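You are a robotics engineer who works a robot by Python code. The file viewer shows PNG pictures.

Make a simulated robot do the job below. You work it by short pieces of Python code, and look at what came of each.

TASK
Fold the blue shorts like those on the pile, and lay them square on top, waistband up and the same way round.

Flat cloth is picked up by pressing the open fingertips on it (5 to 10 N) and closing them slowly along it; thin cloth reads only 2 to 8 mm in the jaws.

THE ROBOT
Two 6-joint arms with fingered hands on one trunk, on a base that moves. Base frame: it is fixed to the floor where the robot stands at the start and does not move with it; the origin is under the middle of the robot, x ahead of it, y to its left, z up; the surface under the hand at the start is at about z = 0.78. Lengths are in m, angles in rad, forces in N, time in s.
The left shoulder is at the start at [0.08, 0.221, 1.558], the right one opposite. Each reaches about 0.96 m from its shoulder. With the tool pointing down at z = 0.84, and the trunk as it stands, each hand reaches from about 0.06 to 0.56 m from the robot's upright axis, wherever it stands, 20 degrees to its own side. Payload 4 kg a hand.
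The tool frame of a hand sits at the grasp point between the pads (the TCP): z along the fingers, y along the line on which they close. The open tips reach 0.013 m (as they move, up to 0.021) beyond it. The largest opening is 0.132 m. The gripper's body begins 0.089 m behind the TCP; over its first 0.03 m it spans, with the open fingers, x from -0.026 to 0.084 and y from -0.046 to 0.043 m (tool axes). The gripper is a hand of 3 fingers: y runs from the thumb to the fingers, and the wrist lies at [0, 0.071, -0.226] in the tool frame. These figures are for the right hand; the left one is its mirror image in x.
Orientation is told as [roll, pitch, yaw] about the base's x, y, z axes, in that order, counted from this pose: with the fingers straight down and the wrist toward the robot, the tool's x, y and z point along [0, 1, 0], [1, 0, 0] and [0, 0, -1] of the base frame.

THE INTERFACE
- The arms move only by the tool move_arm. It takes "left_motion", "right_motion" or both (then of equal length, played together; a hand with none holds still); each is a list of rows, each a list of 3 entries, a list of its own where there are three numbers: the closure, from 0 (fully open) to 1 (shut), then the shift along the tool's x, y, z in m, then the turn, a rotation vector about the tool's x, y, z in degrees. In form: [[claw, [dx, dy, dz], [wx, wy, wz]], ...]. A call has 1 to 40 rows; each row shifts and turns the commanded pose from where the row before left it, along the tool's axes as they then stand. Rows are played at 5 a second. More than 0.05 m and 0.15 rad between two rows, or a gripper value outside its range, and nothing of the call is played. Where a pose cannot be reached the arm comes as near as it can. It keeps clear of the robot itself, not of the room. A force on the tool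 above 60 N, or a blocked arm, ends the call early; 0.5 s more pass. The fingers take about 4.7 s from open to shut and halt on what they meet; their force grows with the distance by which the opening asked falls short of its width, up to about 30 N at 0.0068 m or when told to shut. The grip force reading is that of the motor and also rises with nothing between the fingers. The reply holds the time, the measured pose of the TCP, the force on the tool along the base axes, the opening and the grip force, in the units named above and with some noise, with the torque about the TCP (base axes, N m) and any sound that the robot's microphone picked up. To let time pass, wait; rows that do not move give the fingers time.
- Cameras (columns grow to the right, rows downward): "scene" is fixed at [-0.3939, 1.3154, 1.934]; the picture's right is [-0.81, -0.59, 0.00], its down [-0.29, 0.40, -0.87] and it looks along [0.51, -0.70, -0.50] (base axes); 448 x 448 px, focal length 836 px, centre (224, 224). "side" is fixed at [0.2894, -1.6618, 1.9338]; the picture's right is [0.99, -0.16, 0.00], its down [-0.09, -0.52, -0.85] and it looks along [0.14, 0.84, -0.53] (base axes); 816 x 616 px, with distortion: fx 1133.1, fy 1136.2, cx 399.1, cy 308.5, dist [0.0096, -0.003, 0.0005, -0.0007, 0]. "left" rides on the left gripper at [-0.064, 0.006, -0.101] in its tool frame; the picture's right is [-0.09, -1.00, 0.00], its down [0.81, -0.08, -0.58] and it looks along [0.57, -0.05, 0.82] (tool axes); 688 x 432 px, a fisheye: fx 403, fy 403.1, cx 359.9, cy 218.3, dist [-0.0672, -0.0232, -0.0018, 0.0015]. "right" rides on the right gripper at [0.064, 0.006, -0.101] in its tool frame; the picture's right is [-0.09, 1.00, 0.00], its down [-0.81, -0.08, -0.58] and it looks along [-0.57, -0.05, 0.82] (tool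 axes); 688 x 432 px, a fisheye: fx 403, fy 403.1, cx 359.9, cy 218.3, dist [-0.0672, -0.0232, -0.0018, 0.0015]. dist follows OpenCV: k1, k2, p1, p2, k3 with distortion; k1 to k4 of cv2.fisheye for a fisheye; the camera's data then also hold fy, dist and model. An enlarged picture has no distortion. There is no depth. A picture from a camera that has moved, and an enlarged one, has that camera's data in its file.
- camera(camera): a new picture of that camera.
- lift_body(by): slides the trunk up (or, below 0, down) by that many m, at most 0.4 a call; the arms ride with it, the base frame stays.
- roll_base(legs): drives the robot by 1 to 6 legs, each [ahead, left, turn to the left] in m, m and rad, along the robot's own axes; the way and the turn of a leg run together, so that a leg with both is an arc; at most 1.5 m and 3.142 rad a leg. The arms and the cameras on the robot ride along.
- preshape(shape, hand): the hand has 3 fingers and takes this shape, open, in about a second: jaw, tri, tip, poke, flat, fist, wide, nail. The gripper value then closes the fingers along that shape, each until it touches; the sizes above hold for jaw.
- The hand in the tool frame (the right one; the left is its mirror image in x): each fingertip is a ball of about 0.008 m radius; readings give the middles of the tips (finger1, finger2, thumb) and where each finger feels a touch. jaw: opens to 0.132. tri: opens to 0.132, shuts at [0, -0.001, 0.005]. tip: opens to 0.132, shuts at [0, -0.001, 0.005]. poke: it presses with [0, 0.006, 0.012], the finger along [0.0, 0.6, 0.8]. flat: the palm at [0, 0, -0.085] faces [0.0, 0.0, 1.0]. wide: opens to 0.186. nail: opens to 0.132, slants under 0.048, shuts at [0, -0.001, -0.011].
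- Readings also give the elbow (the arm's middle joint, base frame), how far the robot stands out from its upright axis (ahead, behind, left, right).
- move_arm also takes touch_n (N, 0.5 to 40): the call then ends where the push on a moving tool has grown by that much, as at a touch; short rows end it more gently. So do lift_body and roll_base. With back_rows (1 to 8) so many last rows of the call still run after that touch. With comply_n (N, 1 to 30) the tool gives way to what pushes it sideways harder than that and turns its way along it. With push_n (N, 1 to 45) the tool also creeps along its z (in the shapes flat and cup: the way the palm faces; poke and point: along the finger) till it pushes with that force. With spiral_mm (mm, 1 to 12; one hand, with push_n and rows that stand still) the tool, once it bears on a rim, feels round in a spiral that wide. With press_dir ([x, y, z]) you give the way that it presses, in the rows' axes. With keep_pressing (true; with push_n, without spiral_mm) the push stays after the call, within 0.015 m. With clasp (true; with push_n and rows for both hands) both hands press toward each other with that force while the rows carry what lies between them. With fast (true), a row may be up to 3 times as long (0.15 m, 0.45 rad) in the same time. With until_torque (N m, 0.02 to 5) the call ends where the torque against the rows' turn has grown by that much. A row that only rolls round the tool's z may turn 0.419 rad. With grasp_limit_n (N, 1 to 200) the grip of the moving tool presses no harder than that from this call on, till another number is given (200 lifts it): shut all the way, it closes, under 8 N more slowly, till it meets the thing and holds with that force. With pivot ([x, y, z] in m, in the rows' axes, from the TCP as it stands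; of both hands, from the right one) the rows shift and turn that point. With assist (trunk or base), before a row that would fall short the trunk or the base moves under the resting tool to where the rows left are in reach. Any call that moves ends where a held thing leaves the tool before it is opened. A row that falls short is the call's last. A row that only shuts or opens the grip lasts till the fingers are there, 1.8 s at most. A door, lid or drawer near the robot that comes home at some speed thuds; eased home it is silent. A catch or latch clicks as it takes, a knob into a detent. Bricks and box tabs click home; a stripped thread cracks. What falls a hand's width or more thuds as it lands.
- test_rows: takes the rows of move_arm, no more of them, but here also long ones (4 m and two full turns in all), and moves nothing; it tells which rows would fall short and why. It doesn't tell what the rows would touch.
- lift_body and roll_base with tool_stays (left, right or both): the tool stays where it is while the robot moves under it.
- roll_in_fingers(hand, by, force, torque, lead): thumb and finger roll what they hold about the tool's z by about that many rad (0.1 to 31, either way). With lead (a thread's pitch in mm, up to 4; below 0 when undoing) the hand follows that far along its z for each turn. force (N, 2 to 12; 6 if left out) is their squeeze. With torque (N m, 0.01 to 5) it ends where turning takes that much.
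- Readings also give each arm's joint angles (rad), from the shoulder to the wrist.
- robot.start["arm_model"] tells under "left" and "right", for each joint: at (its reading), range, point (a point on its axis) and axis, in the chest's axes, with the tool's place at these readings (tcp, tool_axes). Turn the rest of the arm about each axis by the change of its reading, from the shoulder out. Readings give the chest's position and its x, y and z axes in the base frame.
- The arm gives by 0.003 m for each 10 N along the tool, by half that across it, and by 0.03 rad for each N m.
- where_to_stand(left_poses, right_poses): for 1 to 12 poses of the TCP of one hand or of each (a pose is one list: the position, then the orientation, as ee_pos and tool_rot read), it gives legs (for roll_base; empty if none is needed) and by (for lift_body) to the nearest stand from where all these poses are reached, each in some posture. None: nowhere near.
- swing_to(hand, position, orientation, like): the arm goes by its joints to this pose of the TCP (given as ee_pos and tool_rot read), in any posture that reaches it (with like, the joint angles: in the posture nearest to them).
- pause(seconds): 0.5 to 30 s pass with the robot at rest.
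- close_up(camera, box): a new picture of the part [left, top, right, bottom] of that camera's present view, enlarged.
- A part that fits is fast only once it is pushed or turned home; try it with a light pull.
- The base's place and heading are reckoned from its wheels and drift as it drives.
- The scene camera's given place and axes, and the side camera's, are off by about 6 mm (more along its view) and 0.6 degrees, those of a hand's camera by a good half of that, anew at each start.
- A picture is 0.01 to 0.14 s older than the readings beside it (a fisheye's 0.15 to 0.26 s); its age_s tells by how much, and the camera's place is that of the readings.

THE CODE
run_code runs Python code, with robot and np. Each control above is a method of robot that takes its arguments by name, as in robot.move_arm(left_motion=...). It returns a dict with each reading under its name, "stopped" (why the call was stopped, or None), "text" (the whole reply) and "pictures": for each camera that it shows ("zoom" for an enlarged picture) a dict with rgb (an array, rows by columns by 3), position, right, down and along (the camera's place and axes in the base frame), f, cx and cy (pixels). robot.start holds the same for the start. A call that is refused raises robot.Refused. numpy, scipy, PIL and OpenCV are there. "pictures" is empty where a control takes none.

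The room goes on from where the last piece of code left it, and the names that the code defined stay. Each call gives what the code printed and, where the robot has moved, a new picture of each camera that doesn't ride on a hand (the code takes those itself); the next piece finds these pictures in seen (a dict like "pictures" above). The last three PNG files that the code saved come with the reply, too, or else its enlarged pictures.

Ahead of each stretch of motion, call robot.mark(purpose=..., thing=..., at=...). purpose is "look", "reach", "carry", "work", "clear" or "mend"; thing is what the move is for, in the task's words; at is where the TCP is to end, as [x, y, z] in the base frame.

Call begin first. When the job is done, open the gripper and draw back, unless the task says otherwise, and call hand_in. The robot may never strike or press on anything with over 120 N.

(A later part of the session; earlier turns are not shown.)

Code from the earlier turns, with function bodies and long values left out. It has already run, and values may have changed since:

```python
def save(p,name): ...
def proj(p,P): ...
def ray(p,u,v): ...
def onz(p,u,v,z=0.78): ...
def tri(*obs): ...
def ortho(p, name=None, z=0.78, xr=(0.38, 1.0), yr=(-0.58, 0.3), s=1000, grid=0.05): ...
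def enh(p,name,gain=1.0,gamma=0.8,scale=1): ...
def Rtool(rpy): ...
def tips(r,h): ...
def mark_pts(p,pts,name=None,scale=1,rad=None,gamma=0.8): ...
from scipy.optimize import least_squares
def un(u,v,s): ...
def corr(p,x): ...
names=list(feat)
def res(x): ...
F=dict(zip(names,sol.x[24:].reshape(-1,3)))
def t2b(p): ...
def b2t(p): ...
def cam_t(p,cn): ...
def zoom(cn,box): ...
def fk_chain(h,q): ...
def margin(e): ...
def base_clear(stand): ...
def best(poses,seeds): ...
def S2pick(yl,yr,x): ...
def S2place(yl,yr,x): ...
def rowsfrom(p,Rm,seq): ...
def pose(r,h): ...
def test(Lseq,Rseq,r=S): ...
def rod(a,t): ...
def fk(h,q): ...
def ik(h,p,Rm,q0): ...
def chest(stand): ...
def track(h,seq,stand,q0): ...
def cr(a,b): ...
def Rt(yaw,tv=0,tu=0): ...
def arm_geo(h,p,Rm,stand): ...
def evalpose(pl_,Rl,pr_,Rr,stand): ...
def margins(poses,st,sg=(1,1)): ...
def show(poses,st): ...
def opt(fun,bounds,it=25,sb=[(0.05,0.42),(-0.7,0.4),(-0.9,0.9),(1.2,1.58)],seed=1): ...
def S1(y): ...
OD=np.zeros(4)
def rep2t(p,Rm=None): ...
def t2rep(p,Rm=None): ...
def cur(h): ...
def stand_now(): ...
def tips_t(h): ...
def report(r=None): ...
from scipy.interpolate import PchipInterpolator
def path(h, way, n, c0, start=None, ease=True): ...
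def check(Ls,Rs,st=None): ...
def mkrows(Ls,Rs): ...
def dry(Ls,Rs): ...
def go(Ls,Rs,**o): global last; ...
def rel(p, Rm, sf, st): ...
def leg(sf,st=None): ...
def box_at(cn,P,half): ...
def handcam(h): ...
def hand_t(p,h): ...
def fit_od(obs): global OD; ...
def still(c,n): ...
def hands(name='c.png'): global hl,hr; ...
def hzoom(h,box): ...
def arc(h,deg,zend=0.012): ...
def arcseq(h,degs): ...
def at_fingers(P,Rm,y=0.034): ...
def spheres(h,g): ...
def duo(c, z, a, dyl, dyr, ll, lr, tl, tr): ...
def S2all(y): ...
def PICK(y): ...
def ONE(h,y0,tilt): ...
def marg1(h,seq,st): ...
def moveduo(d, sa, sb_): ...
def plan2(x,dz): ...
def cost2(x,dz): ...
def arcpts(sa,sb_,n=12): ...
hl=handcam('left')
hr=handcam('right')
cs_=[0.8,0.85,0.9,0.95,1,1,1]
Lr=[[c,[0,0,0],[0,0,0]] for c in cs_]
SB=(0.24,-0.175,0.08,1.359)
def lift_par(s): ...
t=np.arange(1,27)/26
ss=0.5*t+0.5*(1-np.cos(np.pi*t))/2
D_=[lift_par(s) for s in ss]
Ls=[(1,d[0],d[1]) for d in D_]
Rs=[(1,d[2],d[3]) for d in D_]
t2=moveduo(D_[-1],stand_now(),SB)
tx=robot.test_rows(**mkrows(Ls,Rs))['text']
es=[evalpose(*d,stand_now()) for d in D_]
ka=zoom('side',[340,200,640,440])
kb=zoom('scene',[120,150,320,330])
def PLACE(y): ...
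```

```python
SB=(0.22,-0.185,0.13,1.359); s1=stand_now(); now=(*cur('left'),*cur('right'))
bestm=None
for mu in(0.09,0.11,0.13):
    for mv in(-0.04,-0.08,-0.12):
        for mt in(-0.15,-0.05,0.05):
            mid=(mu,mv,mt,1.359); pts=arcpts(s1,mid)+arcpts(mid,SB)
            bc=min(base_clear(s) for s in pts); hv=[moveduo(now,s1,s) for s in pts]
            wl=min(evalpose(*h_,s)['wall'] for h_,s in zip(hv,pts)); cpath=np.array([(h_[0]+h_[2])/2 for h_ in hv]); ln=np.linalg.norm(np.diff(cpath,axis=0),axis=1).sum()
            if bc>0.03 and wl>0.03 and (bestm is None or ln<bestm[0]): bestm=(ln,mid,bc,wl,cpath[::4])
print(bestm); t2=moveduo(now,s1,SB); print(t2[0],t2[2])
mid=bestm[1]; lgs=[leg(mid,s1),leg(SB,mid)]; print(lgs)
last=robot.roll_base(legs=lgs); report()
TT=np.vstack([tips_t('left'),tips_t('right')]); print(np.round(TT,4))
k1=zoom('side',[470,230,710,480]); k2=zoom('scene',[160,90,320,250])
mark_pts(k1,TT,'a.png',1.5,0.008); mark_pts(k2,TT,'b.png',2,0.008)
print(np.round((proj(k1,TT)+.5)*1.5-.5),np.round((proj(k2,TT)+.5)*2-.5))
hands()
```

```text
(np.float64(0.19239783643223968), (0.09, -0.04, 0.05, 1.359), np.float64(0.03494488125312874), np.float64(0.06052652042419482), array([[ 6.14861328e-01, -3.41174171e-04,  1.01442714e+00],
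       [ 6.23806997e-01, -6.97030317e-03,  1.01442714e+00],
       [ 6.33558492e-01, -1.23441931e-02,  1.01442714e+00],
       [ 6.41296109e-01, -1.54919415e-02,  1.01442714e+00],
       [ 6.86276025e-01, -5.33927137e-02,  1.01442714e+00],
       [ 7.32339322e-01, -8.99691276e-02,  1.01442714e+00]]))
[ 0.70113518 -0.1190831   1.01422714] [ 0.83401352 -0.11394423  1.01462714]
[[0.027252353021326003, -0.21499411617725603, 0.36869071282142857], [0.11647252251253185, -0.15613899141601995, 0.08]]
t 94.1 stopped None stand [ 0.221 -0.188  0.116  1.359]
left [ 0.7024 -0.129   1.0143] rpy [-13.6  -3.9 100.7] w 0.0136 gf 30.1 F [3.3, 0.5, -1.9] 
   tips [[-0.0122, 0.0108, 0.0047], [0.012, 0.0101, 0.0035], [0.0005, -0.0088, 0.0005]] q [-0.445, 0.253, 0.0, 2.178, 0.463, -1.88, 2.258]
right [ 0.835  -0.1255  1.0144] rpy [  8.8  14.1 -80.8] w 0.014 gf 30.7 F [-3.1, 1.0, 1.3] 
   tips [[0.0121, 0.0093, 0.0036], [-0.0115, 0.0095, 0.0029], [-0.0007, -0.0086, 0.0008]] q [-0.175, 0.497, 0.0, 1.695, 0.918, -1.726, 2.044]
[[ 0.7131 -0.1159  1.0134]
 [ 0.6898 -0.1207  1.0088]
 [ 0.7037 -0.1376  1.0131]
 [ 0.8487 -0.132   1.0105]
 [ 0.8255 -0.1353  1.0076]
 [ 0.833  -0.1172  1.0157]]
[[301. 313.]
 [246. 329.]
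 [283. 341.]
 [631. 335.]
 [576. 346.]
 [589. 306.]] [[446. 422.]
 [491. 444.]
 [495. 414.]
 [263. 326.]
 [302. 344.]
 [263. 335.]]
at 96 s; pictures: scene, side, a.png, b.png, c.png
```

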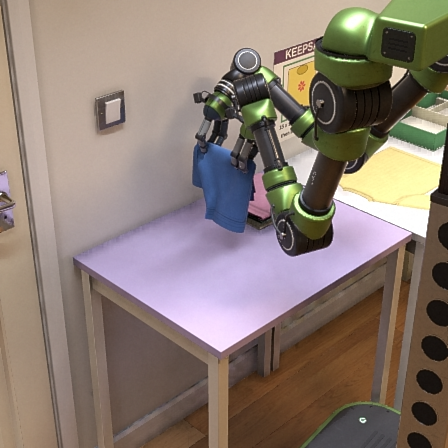

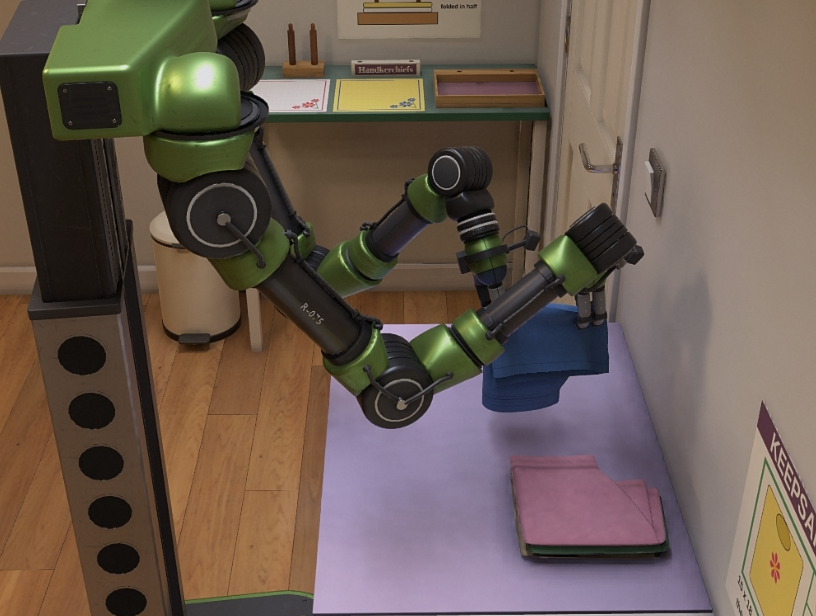

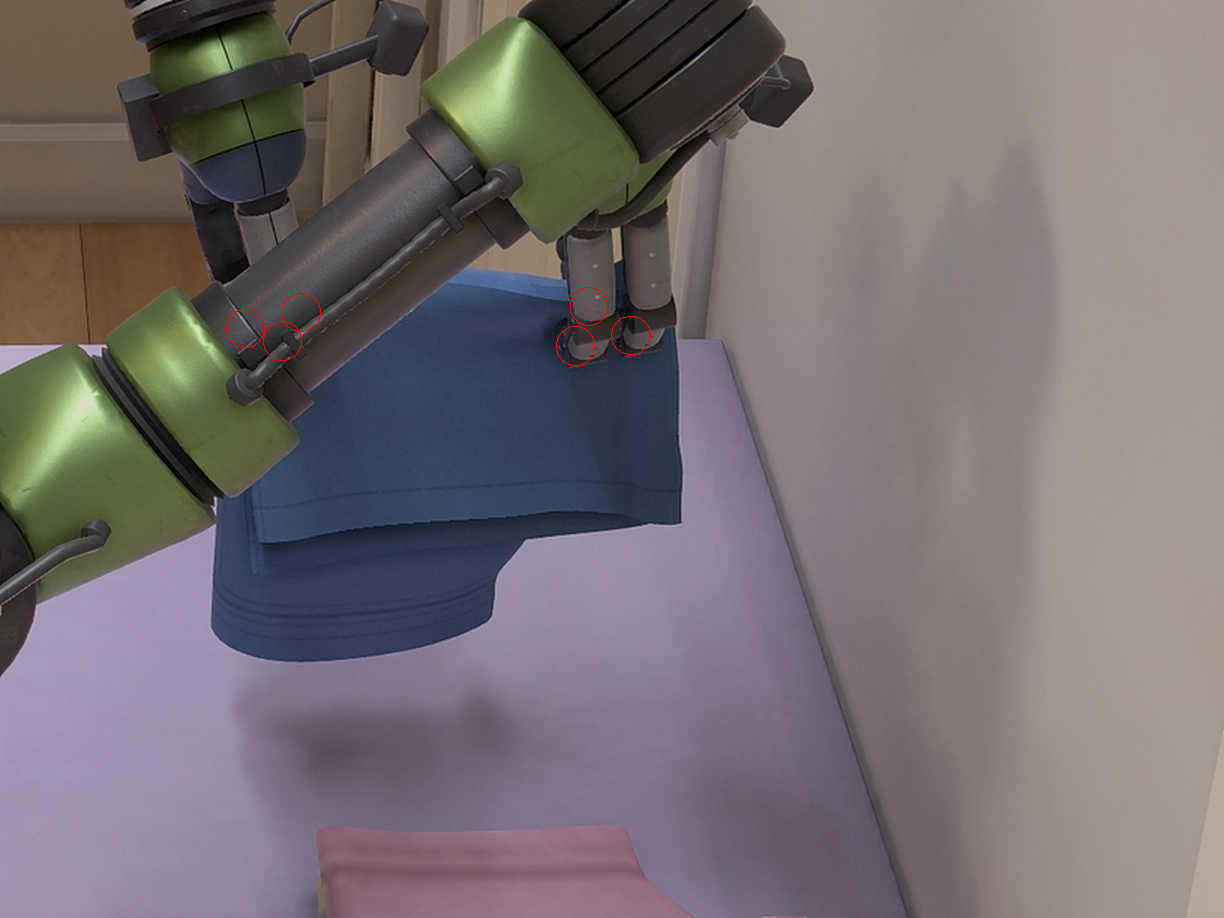

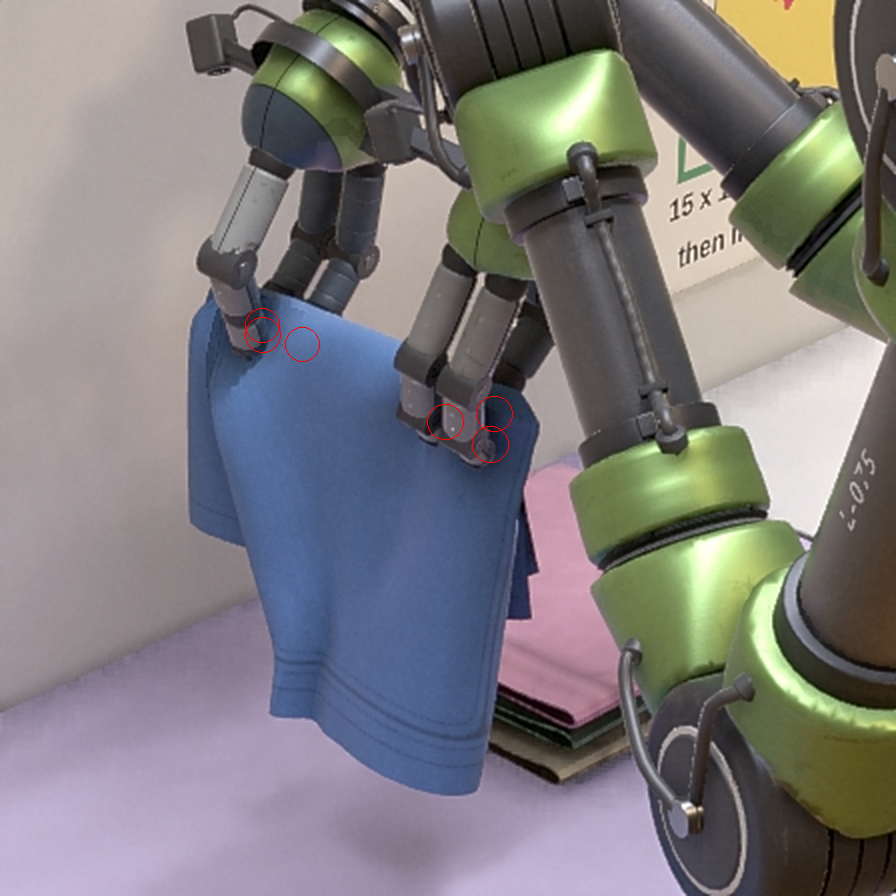

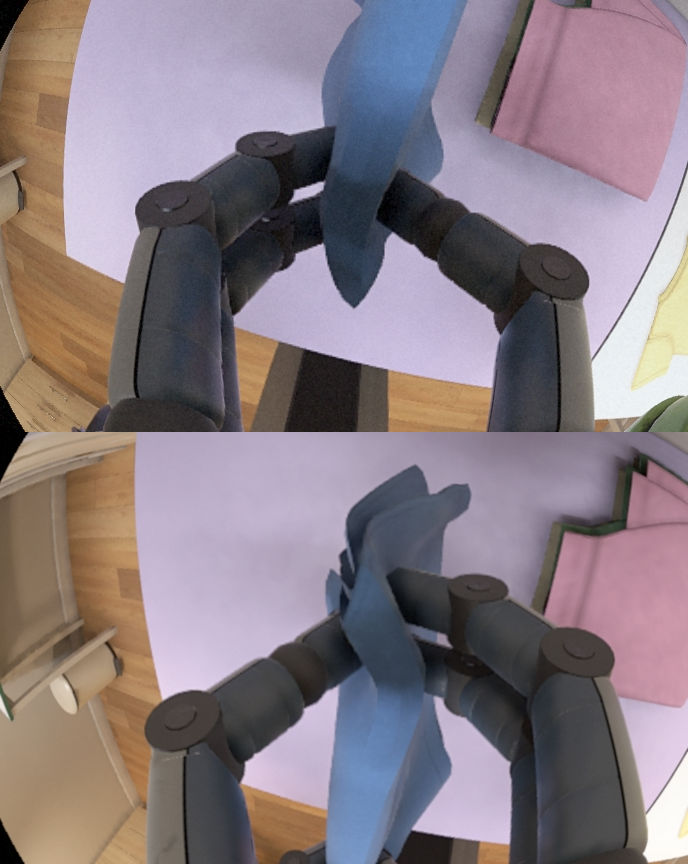

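```python
Ft={n:b2t(F[n]) for n in names}
rawc={h:robot.camera(camera=h)['pictures'][h] for h in('left','right')}
def fit_od2(hobs,tobs):
    global OD
    raw=np.vstack([tips(last,'left'),tips(last,'right')]); o0=OD.copy()
    def f(x):
        global OD
        OD=x; r=[]
        for h,n,uv in hobs:
            p=hand_t(rawc[h],h); P=Ft[n]; r+=list((proj(p,P)-uv)/p['f']*np.linalg.norm(P-p['position'])*500)
        for p,i,uv in tobs:
            P=rep2t(raw[i]); r+=list((proj(p,P)-uv)/p['f']*np.linalg.norm(P-p['position'])*700)
        return np.r_[r,x[2]*700,(x[3]-o0[3])*50]
    s=least_squares(f,o0); r=f(s.x); print('OD',np.round(OD,4),np.round(r,1))
fit_od2([('left','pk_wn',(493,134)),('left','pk_fn',(647,200)),('left','tFL',(67,255)),('right','pk_wf',(562,102)),('right','pk_h1',(634,46))],[(k1,4,un(577,339,1.5)),(k1,3,un(632,328,1.5)),(k2,5,un(255,337,2)),(k2,1,un(482,446,2))])
report()
print('waist fold corner',tri((k1,*un(212,625,1.5)),(k2,*un(480,790,2))))
print('waist outer corner (curl)',onz(k2,*un(270,715,2),0.84))
print('hem outer',tri((k1,*un(681,522,1.5)),(k2,*un(189,524,2))))
print('hem inner low',tri((k1,*un(253,574,1.5)),(k2,*un(531,618,2))))
print('hem inner up',tri((k1,*un(263,543,1.5)),(k2,*un(538,572,2))))
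```

```text
OD [-0.012  -0.003  -0.0006  0.007 ] [-1.8  0.2 -0.5  1.2 -1.3  1.1 -0.8  0.2 -1.5 -2.4 -0.8 -1.1 -0.8 -1.1
 -1.7  0.9 -0.4  0.6 -0.4  0.7]
t 94.1 stopped None stand [ 0.222 -0.189  0.131  1.359]
left [ 0.7029 -0.1229  1.0145] rpy [-13.6  -3.9 101.6] w 0.0136 gf 30.1 F [3.3, 0.5, -1.9] 
   tips [[-0.0122, 0.0108, 0.0047], [0.012, 0.0101, 0.0035], [0.0005, -0.0088, 0.0005]] q [-0.445, 0.253, 0.0, 2.178, 0.463, -1.88, 2.258]
right [ 0.8353 -0.1175  1.0146] rpy [  8.8  14.1 -79.9] w 0.014 gf 30.7 F [-3.1, 1.0, 1.3] 
   tips [[0.0121, 0.0093, 0.0036], [-0.0115, 0.0095, 0.0029], [-0.0007, -0.0086, 0.0008]] q [-0.175, 0.497, 0.0, 1.695, 0.918, -1.726, 2.044]
waist fold corner (array([ 0.67979015, -0.10456335,  0.84268923]), [0.0024, 0.0024])
waist outer corner (curl) [ 0.79763155 -0.08621318  0.84      ]
hem outer (array([ 0.88157957, -0.11241819,  0.90174634]), [0.0008, 0.0008])
hem inner low (array([ 0.69372322, -0.15385106,  0.90690057]), [0.0002, 0.0002])
hem inner up (array([ 0.69654647, -0.16064786,  0.92745377]), [0.0004, 0.0004])
at 96 s; pictures: none, as the robot has not moved
```

```python
HS=0.0660
def lay(u,v,z,a,ll,lr,tl,tr): return duo((u,v),z,a,9,7,ll,lr,tl,tr)
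def duopath(W,n,ease=True):
    W=np.array(W,float); f=PchipInterpolator(W[:,0],W[:,1:]); t=np.arange(1,n+1)/n
    if ease: t=0.5*t+0.5*(1-np.cos(np.pi*t))/2
    D_=[lay(*f(x)) for x in np.clip(t,0,1)]
    return [(1,d[0],d[1]) for d in D_],[(1,d[2],d[3]) for d in D_]
W=[(0,0.769,-0.120,1.0145,92.3,13,7,-6,-15),(0.4,0.812,-0.170,0.988,90.5,15.5,13.5,-12,-27),(0.68,0.819,-0.218,0.953,90,16,15,-17,-35),(0.87,0.819,-0.256,0.924,90,16,15,-20,-40),(1,0.819,-0.282,0.905,90,16,15,-22,-42)]
Ls,Rs=duopath(W,22); check(Ls,Rs)
tx=robot.test_rows(**mkrows(Ls,Rs))['text']; print(tx[:200]); assert tx.startswith('every row')
es=[evalpose(a[1],a[2],b_[1],b_[2],stand_now()) for a,b_ in zip(Ls,Rs)]; assert min(e['cl'] for e in es)>0.015 and min(e['wall'] for e in es)>0.02
robot.mark(purpose='carry',thing='blue shorts: lay them on the pile, legs under, waistband up',at=[float(x) for x in t2rep((0.753,-0.385,0.845))])
go(Ls,Rs); hands()
ka=zoom('side',[460,370,720,590]); enh(ka,'a.png',1.3,0.8,1.3)
kb=zoom('scene',[195,130,325,250]); enh(kb,'b.png',1,0.8,2)
```

```text
check: Dl 0.577@21 Dr 0.613@21 j6l 1.870@0 j6r 1.707@0 cl 0.024@6 wall 0.029@14 tab 0.166@21 j7 [2.26 2.03]
every row is in reach
left fingertips at the last pose, as now bent (base frame): [[0.722, -0.389, 0.909], [0.699, -0.387, 0.902], [0.709, -0.407, 0.902]]
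right fingertips at the last pose, as now ben
t 101.3 stopped None stand [ 0.222 -0.189  0.131  1.359]
left [ 0.7534 -0.2834  0.9043] rpy [-19.  -19.3  99.1] w 0.0129 gf 29.5 F [3.3, 1.5, -2.5] 
   tips [[-0.0122, 0.0108, 0.0047], [0.0119, 0.0094, 0.0038], [-0.0003, -0.0078, -0.0005]] q [-0.824, 0.443, 0.0, 1.517, 0.054, -1.499, 2.262]
right [ 0.885  -0.2835  0.9047] rpy [ 20.5  40.  -81.2] w 0.014 gf 29.4 F [-3.3, 3.4, 3.8] 
   tips [[0.0122, 0.0089, 0.0027], [-0.0115, 0.0095, 0.0029], [-0.0007, -0.0086, 0.0008]] q [0.297, 0.349, 0.0, 1.344, 1.44, -1.628, 1.41]
at 101 s; pictures: scene, side, c.png, a.png, b.png
```

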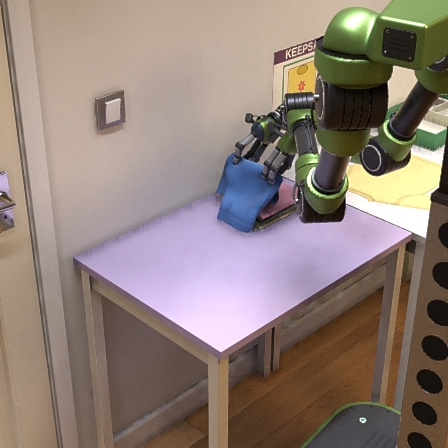

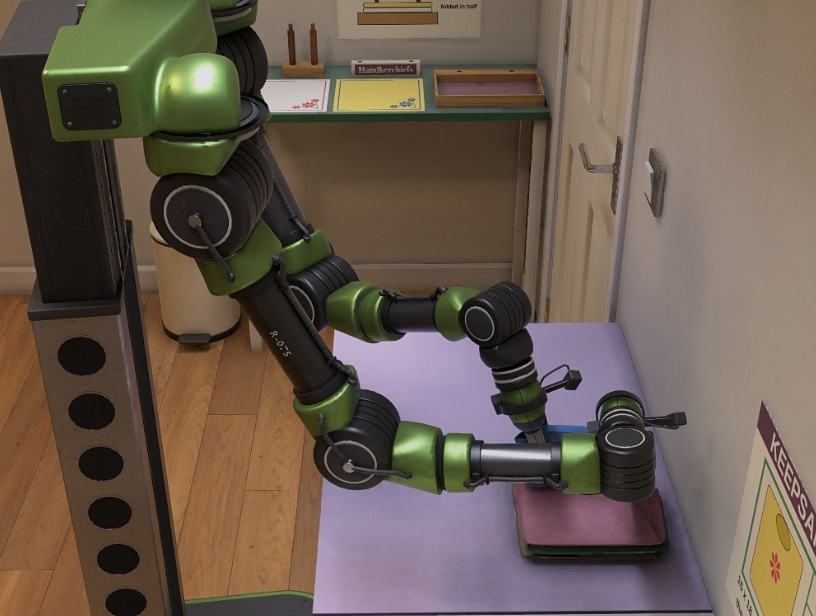

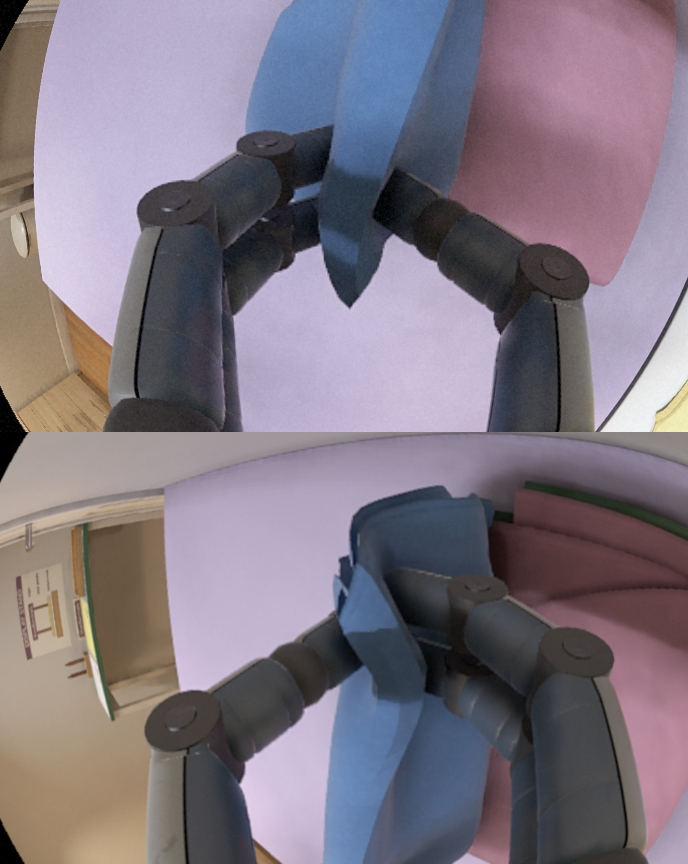

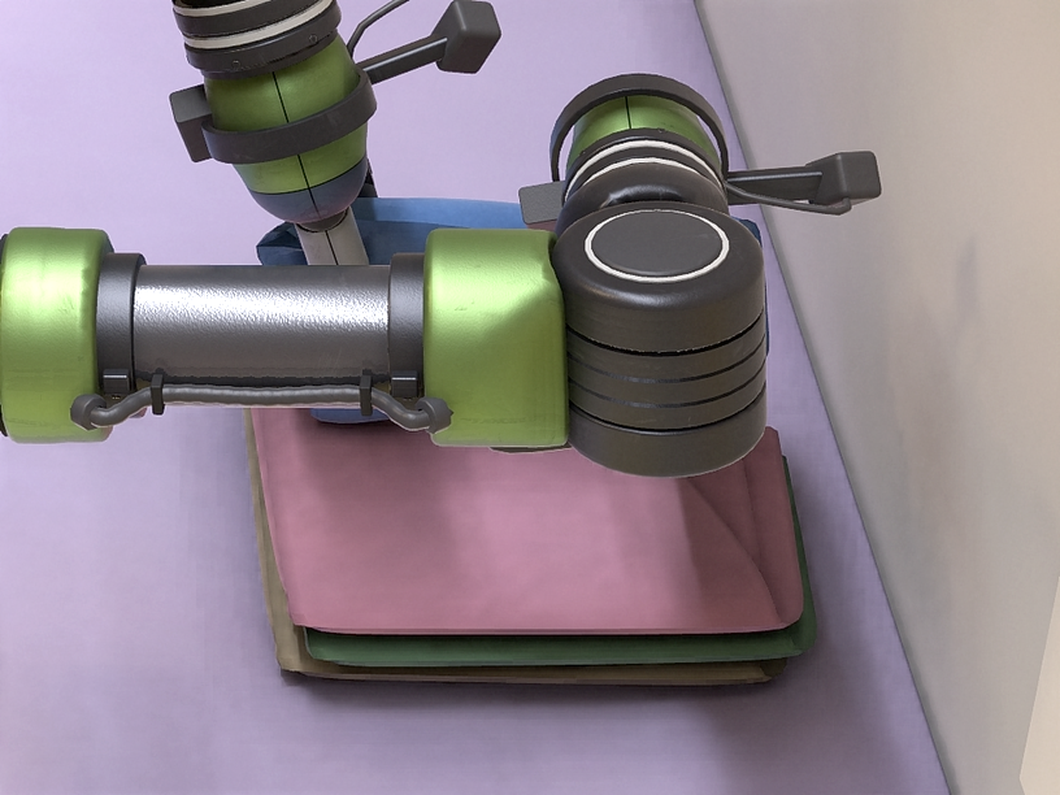

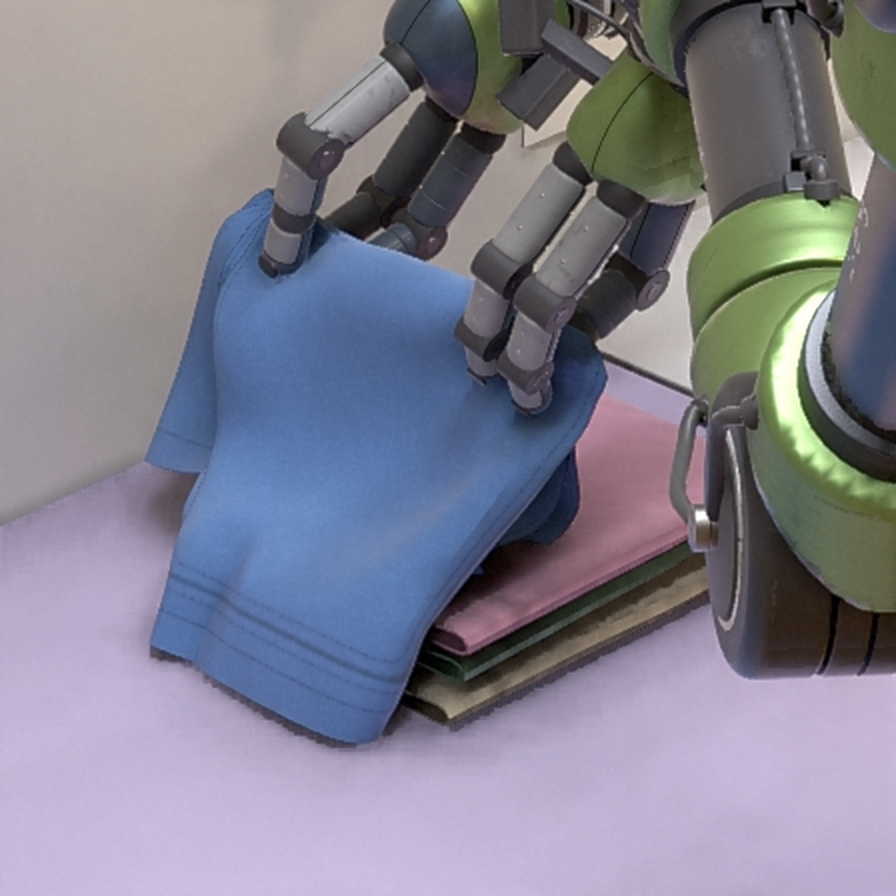

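```python
W=[(0,0.819,-0.2835,0.9045,90,16,15,-22,-42),(0.5,0.819,-0.33,0.875,90,16,15,-24,-46),(1,0.819,-0.375,0.853,90,16,15,-25,-49)]
Ls,Rs=duopath(W,13); check(Ls,Rs)
tx=robot.test_rows(**mkrows(Ls,Rs))['text']; print(tx[:200]); assert tx.startswith('every row')
go(Ls,Rs,); hands()
ka=zoom('side',[460,390,720,610]); enh(ka,'a.png',1.3,0.8,1.3)
kb=zoom('scene',[205,135,325,255]); enh(kb,'b.png',1,0.8,2)
```

```text
check: Dl 0.665@12 Dr 0.680@12 j6l 1.480@0 j6r 1.797@12 cl 0.028@0 wall 0.029@0 tab 0.133@12 j7 [2.38 1.38]
every row is in reach
left fingertips at the last pose, as now bent (base frame): [[0.706, -0.479, 0.859], [0.684, -0.477, 0.851], [0.694, -0.496, 0.851]]
right fingertips at the last pose, as now ben
t 104.4 stopped None stand [ 0.222 -0.189  0.131  1.359]
left [ 0.7531 -0.3742  0.8532] rpy [-20.  -22.5  99.4] w 0.0129 gf 29.7 F [3.9, 1.8, -3.0] 
   tips [[-0.0121, 0.011, 0.005], [0.0119, 0.0094, 0.0038], [-0.0003, -0.0078, -0.0005]] q [-0.96, 0.63, 0.0, 1.052, -0.047, -1.255, 2.382]
right [ 0.8848 -0.3746  0.8531] rpy [ 22.3  46.6 -80. ] w 0.014 gf 29.9 F [-3.7, 4.1, 4.9] 
   tips [[0.0122, 0.0089, 0.0027], [-0.0115, 0.0095, 0.0029], [-0.0007, -0.0086, 0.0008]] q [0.487, 0.466, 0.0, 0.942, 1.511, -1.796, 1.131]
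at 104 s; pictures: scene, side, c.png, a.png, b.png
```

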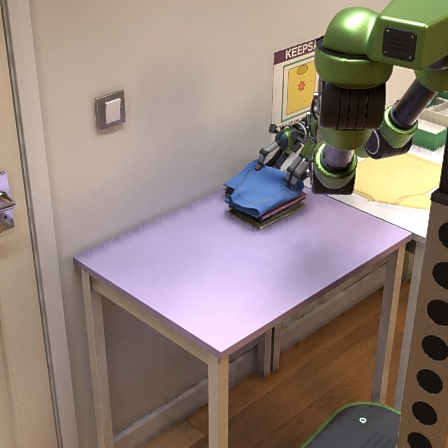

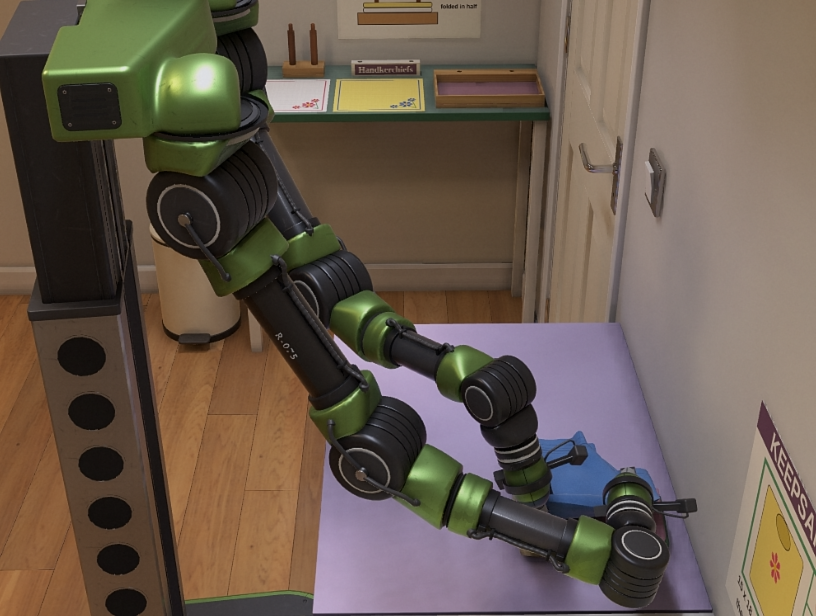

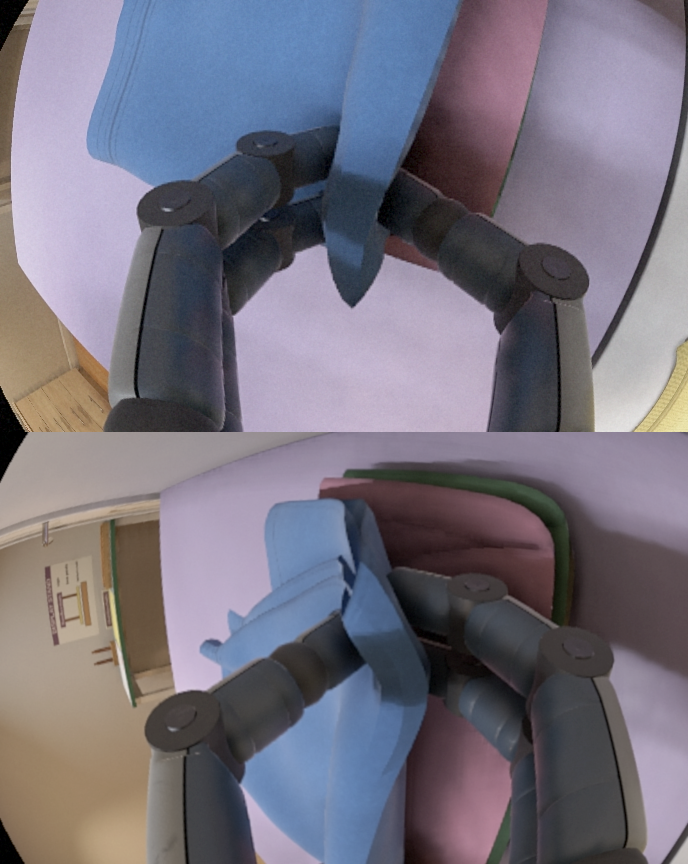

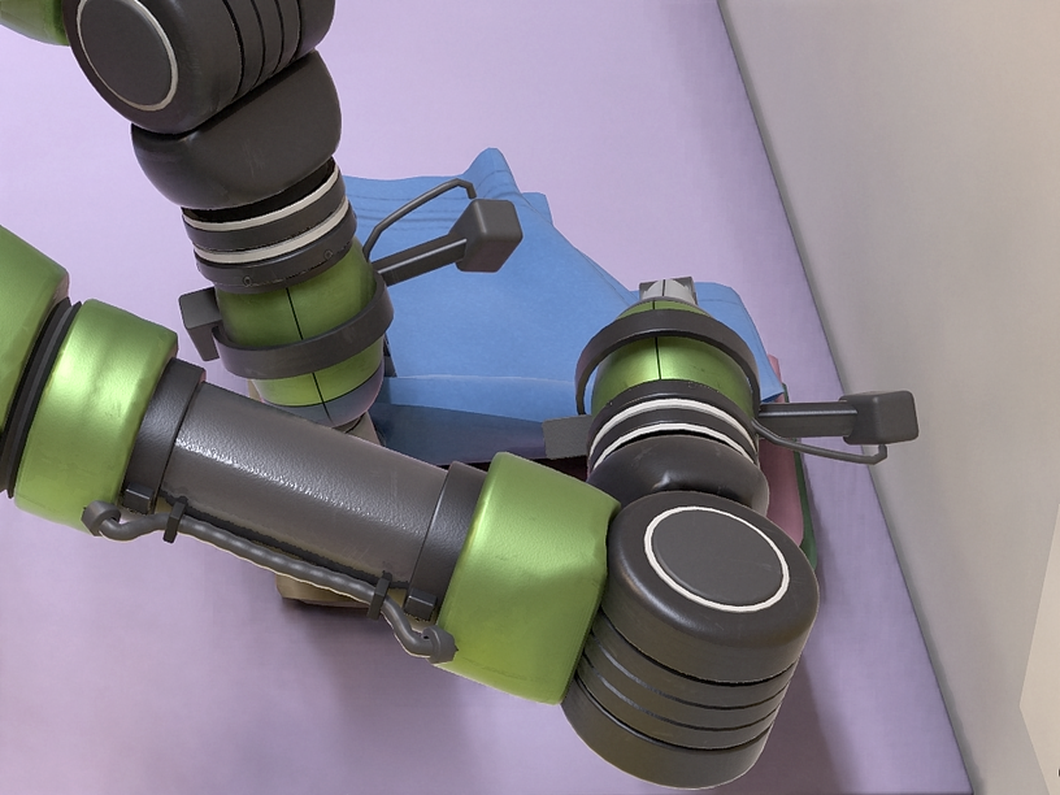

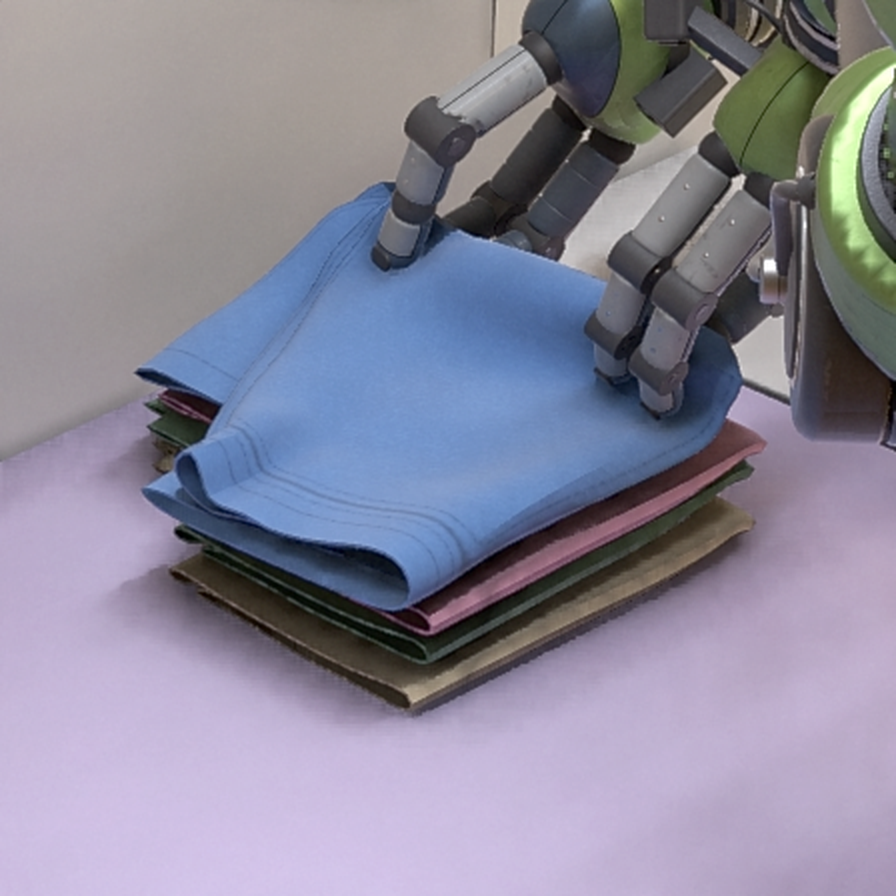

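```python
print('waist outer',tri((kb,*un(142,490,2)),(ka,*un(547,194,1.3)),(hr,230,610-432)),Ft['pk_wf'].round(3))
print('hem outer',tri((kb,*un(136,372,2)),(ka,*un(738,290,1.3))),Ft['pk_h1'].round(3),Ft['pk_h2'].round(3))
print('waist fold',tri((kb,*un(408,588,2)),(hl,90,153)),Ft['pk_wn'].round(3))
print('fold near end',tri((kb,*un(742,378,2)),(hl,353,306)),Ft['pk_fn'].round(3))
print('curl',tri((kb,*un(180,452,2)),(ka,*un(491,149,1.3))))
print('pink corners now',onz(kb,*un(430,628,2),0.8176).round(4),onz(kb,*un(767,444,2),0.8183).round(4))
```

```text
waist outer (array([ 0.85289179, -0.19974008,  0.82562652]), [0.001, 0.0022, 0.0028]) [ 0.849 -0.217  0.818]
hem outer (array([ 0.92182557, -0.26420325,  0.82750661]), [0.0003, 0.0003]) [ 0.918 -0.273  0.815] [ 0.935 -0.289  0.812]
waist fold (array([ 0.72094153, -0.20062419,  0.83881272]), [0.0023, 0.0023]) [ 0.719 -0.214  0.818]
fold near end (array([ 0.71850426, -0.38173779,  0.85725942]), [0.0007, 0.0007]) [ 0.723 -0.405  0.818]
curl (array([ 0.82817097, -0.19666423,  0.85212538]), [0.0017, 0.0017])
pink corners now [ 0.7178 -0.2126  0.8176] [ 0.7236 -0.4063  0.8183]
at 104 s; pictures: none, as the robot has not moved
```

```python
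W=[(0,0.819,-0.3745,0.853,90,16,15,-25,-49),(1,0.8185,-0.392,0.847,90,16,15,-26,-50)]
Ls,Rs=duopath(W,6); check(Ls,Rs); go(Ls,Rs)
kb=zoom('scene',[205,135,325,255]); enh(kb,'a.png',1,0.8,2)
pL,QL=cur('left'); pR,QR=cur('right')
_,QL2,_,QR2=lay(0.8185,-0.42,0.9,90,16,15,-14,-36)
Ls=path('left',[(0.55,0.63,pL+[0,-0.012,0.009],QL),(0.72,0.6,pL+[-0.002,-0.022,0.020],QL),(1,0.6,pL+[-0.008,-0.026,0.055],QL2)],17,1,ease=False)
Rs=path('right',[(0.55,0.63,pR+[0,-0.014,0.016],QR),(0.72,0.6,pR+[-0.001,-0.026,0.025],QR),(1,0.6,pR+[-0.004,-0.028,0.057],QR2)],17,1,ease=False)
check(Ls,Rs)
tx=robot.test_rows(**mkrows(Ls,Rs))['text']; print(tx[:200]); assert tx.startswith('every row')
es=[evalpose(a[1],a[2],b_[1],b_[2],stand_now()) for a,b_ in zip(Ls,Rs)]; assert min(e['cl'] for e in es)>0.012
robot.mark(purpose='clear',thing='blue shorts: let go on the pile',at=[float(x) for x in t2rep(Ls[-1][1])])
go(Ls,Rs); hands()
kb=zoom('scene',[205,135,325,255]); enh(kb,'b.png',1,0.8,2)
```

```text
check: Dl 0.681@5 Dr 0.691@5 j6l 1.234@0 j6r 1.828@5 cl 0.023@5 wall 0.029@0 tab 0.126@5 j7 [2.41 1.1 ]
t 106.2 stopped None stand [ 0.222 -0.189  0.131  1.359]
left [ 0.7532 -0.392   0.8478] rpy [-20.  -22.9  99.4] w 0.0129 gf 30.4 F [4.2, 2.7, -1.7] 
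   tips [[-0.0121, 0.011, 0.005], [0.0114, 0.012, 0.0043], [-0.0003, -0.0078, -0.0005]] q [-0.981, 0.686, 0.0, 0.935, -0.063, -1.204, 2.407]
right [ 0.8848 -0.3919  0.8474] rpy [ 23.   47.7 -79.9] w 0.014 gf 29.5 F [-3.5, 3.8, 5.6] 
   tips [[0.0122, 0.0089, 0.0027], [-0.0115, 0.0095, 0.0029], [-0.0007, -0.0086, 0.0008]] q [0.52, 0.501, 0.0, 0.853, 1.513, -1.824, 1.079]
check: Dl 0.686@11 Dr 0.689@0 j6l 1.251@16 j6r 1.871@11 cl 0.018@16 wall 0.030@0 tab 0.127@0 j7 [2.44 1.33]
every row is in reach
left fingertips at the last pose, as now bent (base frame): [[0.691, -0.52, 0.904], [0.668, -0.519, 0.898], [0.678, -0.539, 0.901]]
right fingertips at the last pose, as now bent
t 110.4 stopped None stand [ 0.222 -0.189  0.131  1.359]
left [ 0.7441 -0.4186  0.9026] rpy [-17.9 -11.5  98.7] w 0.0522 gf 0.1 F [1.0, 1.1, -1.0] 
   tips [[-0.0121, 0.0335, 0.0051], [0.0125, 0.0342, 0.0055], [0.0003, -0.0351, 0.0033]] q [-0.97, 0.627, 0.0, 1.208, 0.072, -1.265, 2.417]
right [ 0.8807 -0.4199  0.904 ] rpy [ 19.5  34.2 -81.8] w 0.0522 gf 0.0 F [-0.7, 2.7, 3.4] 
   tips [[0.0115, 0.0341, 0.005], [-0.0119, 0.0351, 0.0048], [-0.0001, -0.0349, 0.0037]] q [0.525, 0.438, 0.0, 1.265, 1.36, -1.861, 1.349]
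at 110 s; pictures: scene, side, a.png, c.png, b.png
```

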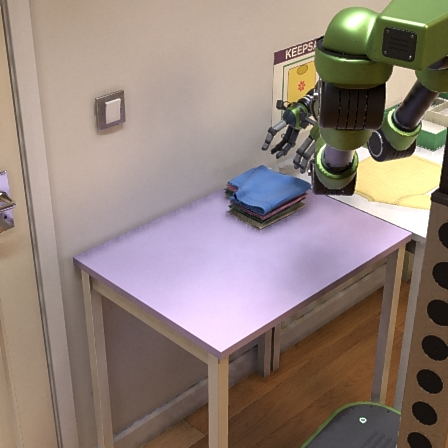

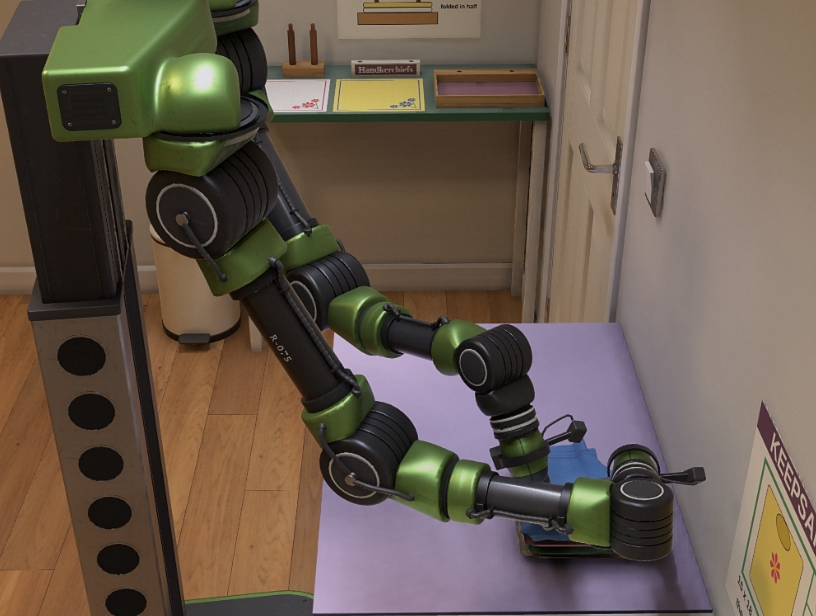

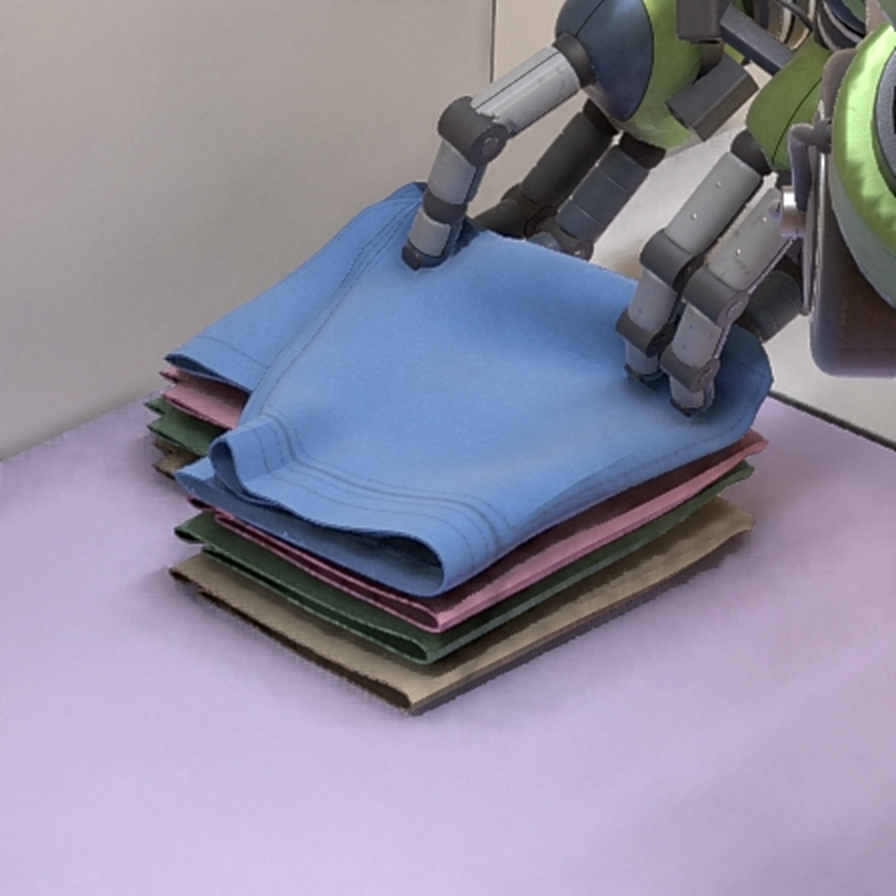

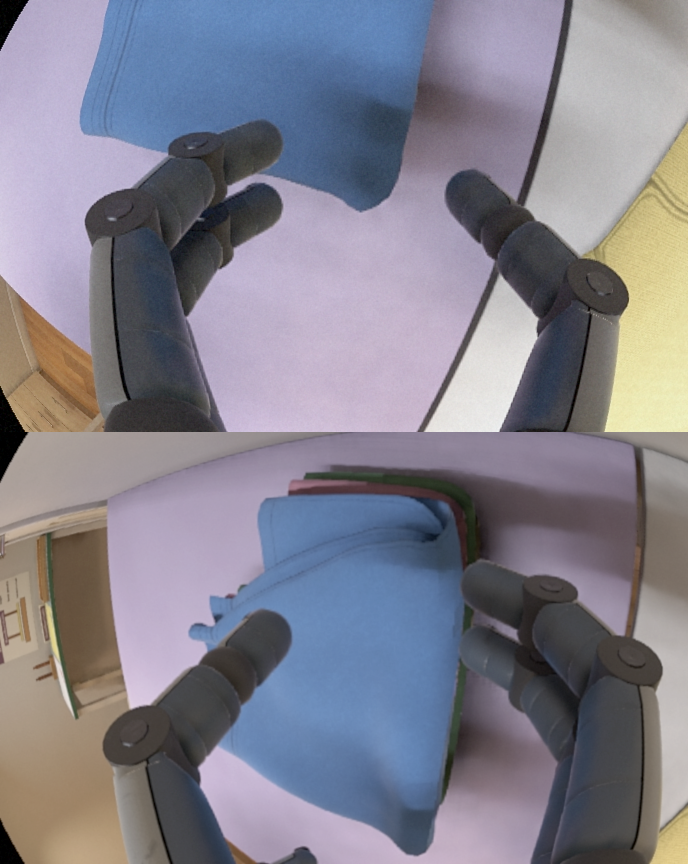

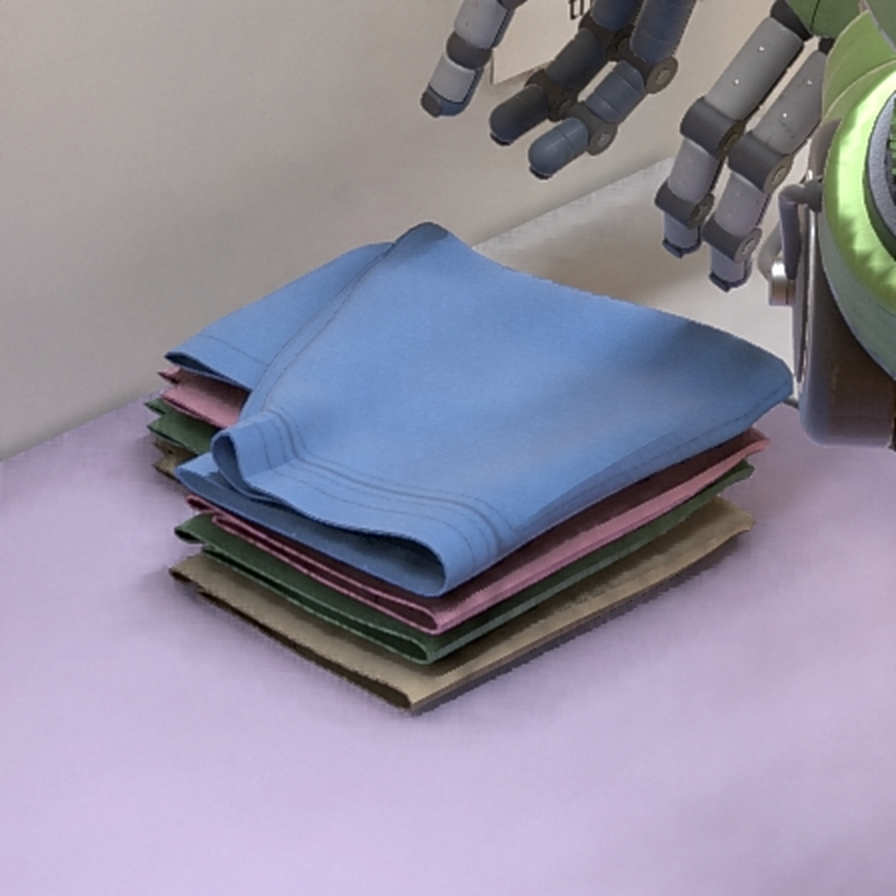

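```python
print('fold near end',tri((kb,*un(791,378,2)),(hl,362,210),(hr,412,854-432)),Ft['pk_fn'].round(3))
print('fold far top',tri((kb,*un(430,224,2)),(hr,445,535-432)))
print('hem outer',tri((kb,*un(165,357,2)),(hr,262,500-432)))
print('waist outer',tri((kb,*un(175,472,2)),(hr,210,597-432)))
print('curl',tri((kb,*un(215,436,2)),(hr,190,630-432)))
print('waist fold',tri((kb,*un(444,572,2)),(hl,83,130)))
q=hzoom('right',[170,20,500,430]); enh(q,'a.png',1.2,0.7,1.6)
ka=zoom('side',[490,420,690,580]); enh(ka,'c.png',1.3,0.8,1.2)
```

```text
fold near end (array([ 0.72140944, -0.41500211,  0.84321295]), [0.001, 0.0016, 0.0016]) [ 0.723 -0.405  0.818]
fold far top (array([ 0.90798373, -0.41544398,  0.84355411]), [0.0004, 0.0004])
hem outer (array([ 0.92395674, -0.28230972,  0.82648685]), [0.0001, 0.0001])
waist outer (array([ 0.85171591, -0.21650565,  0.82823123]), [0.0005, 0.0005])
curl (array([ 0.83084017, -0.21730259,  0.85076372]), [0.0012, 0.0012])
waist fold (array([ 0.71998895, -0.21957738,  0.83783458]), [0.0014, 0.0014])
at 110 s; pictures: a.png, c.png
```

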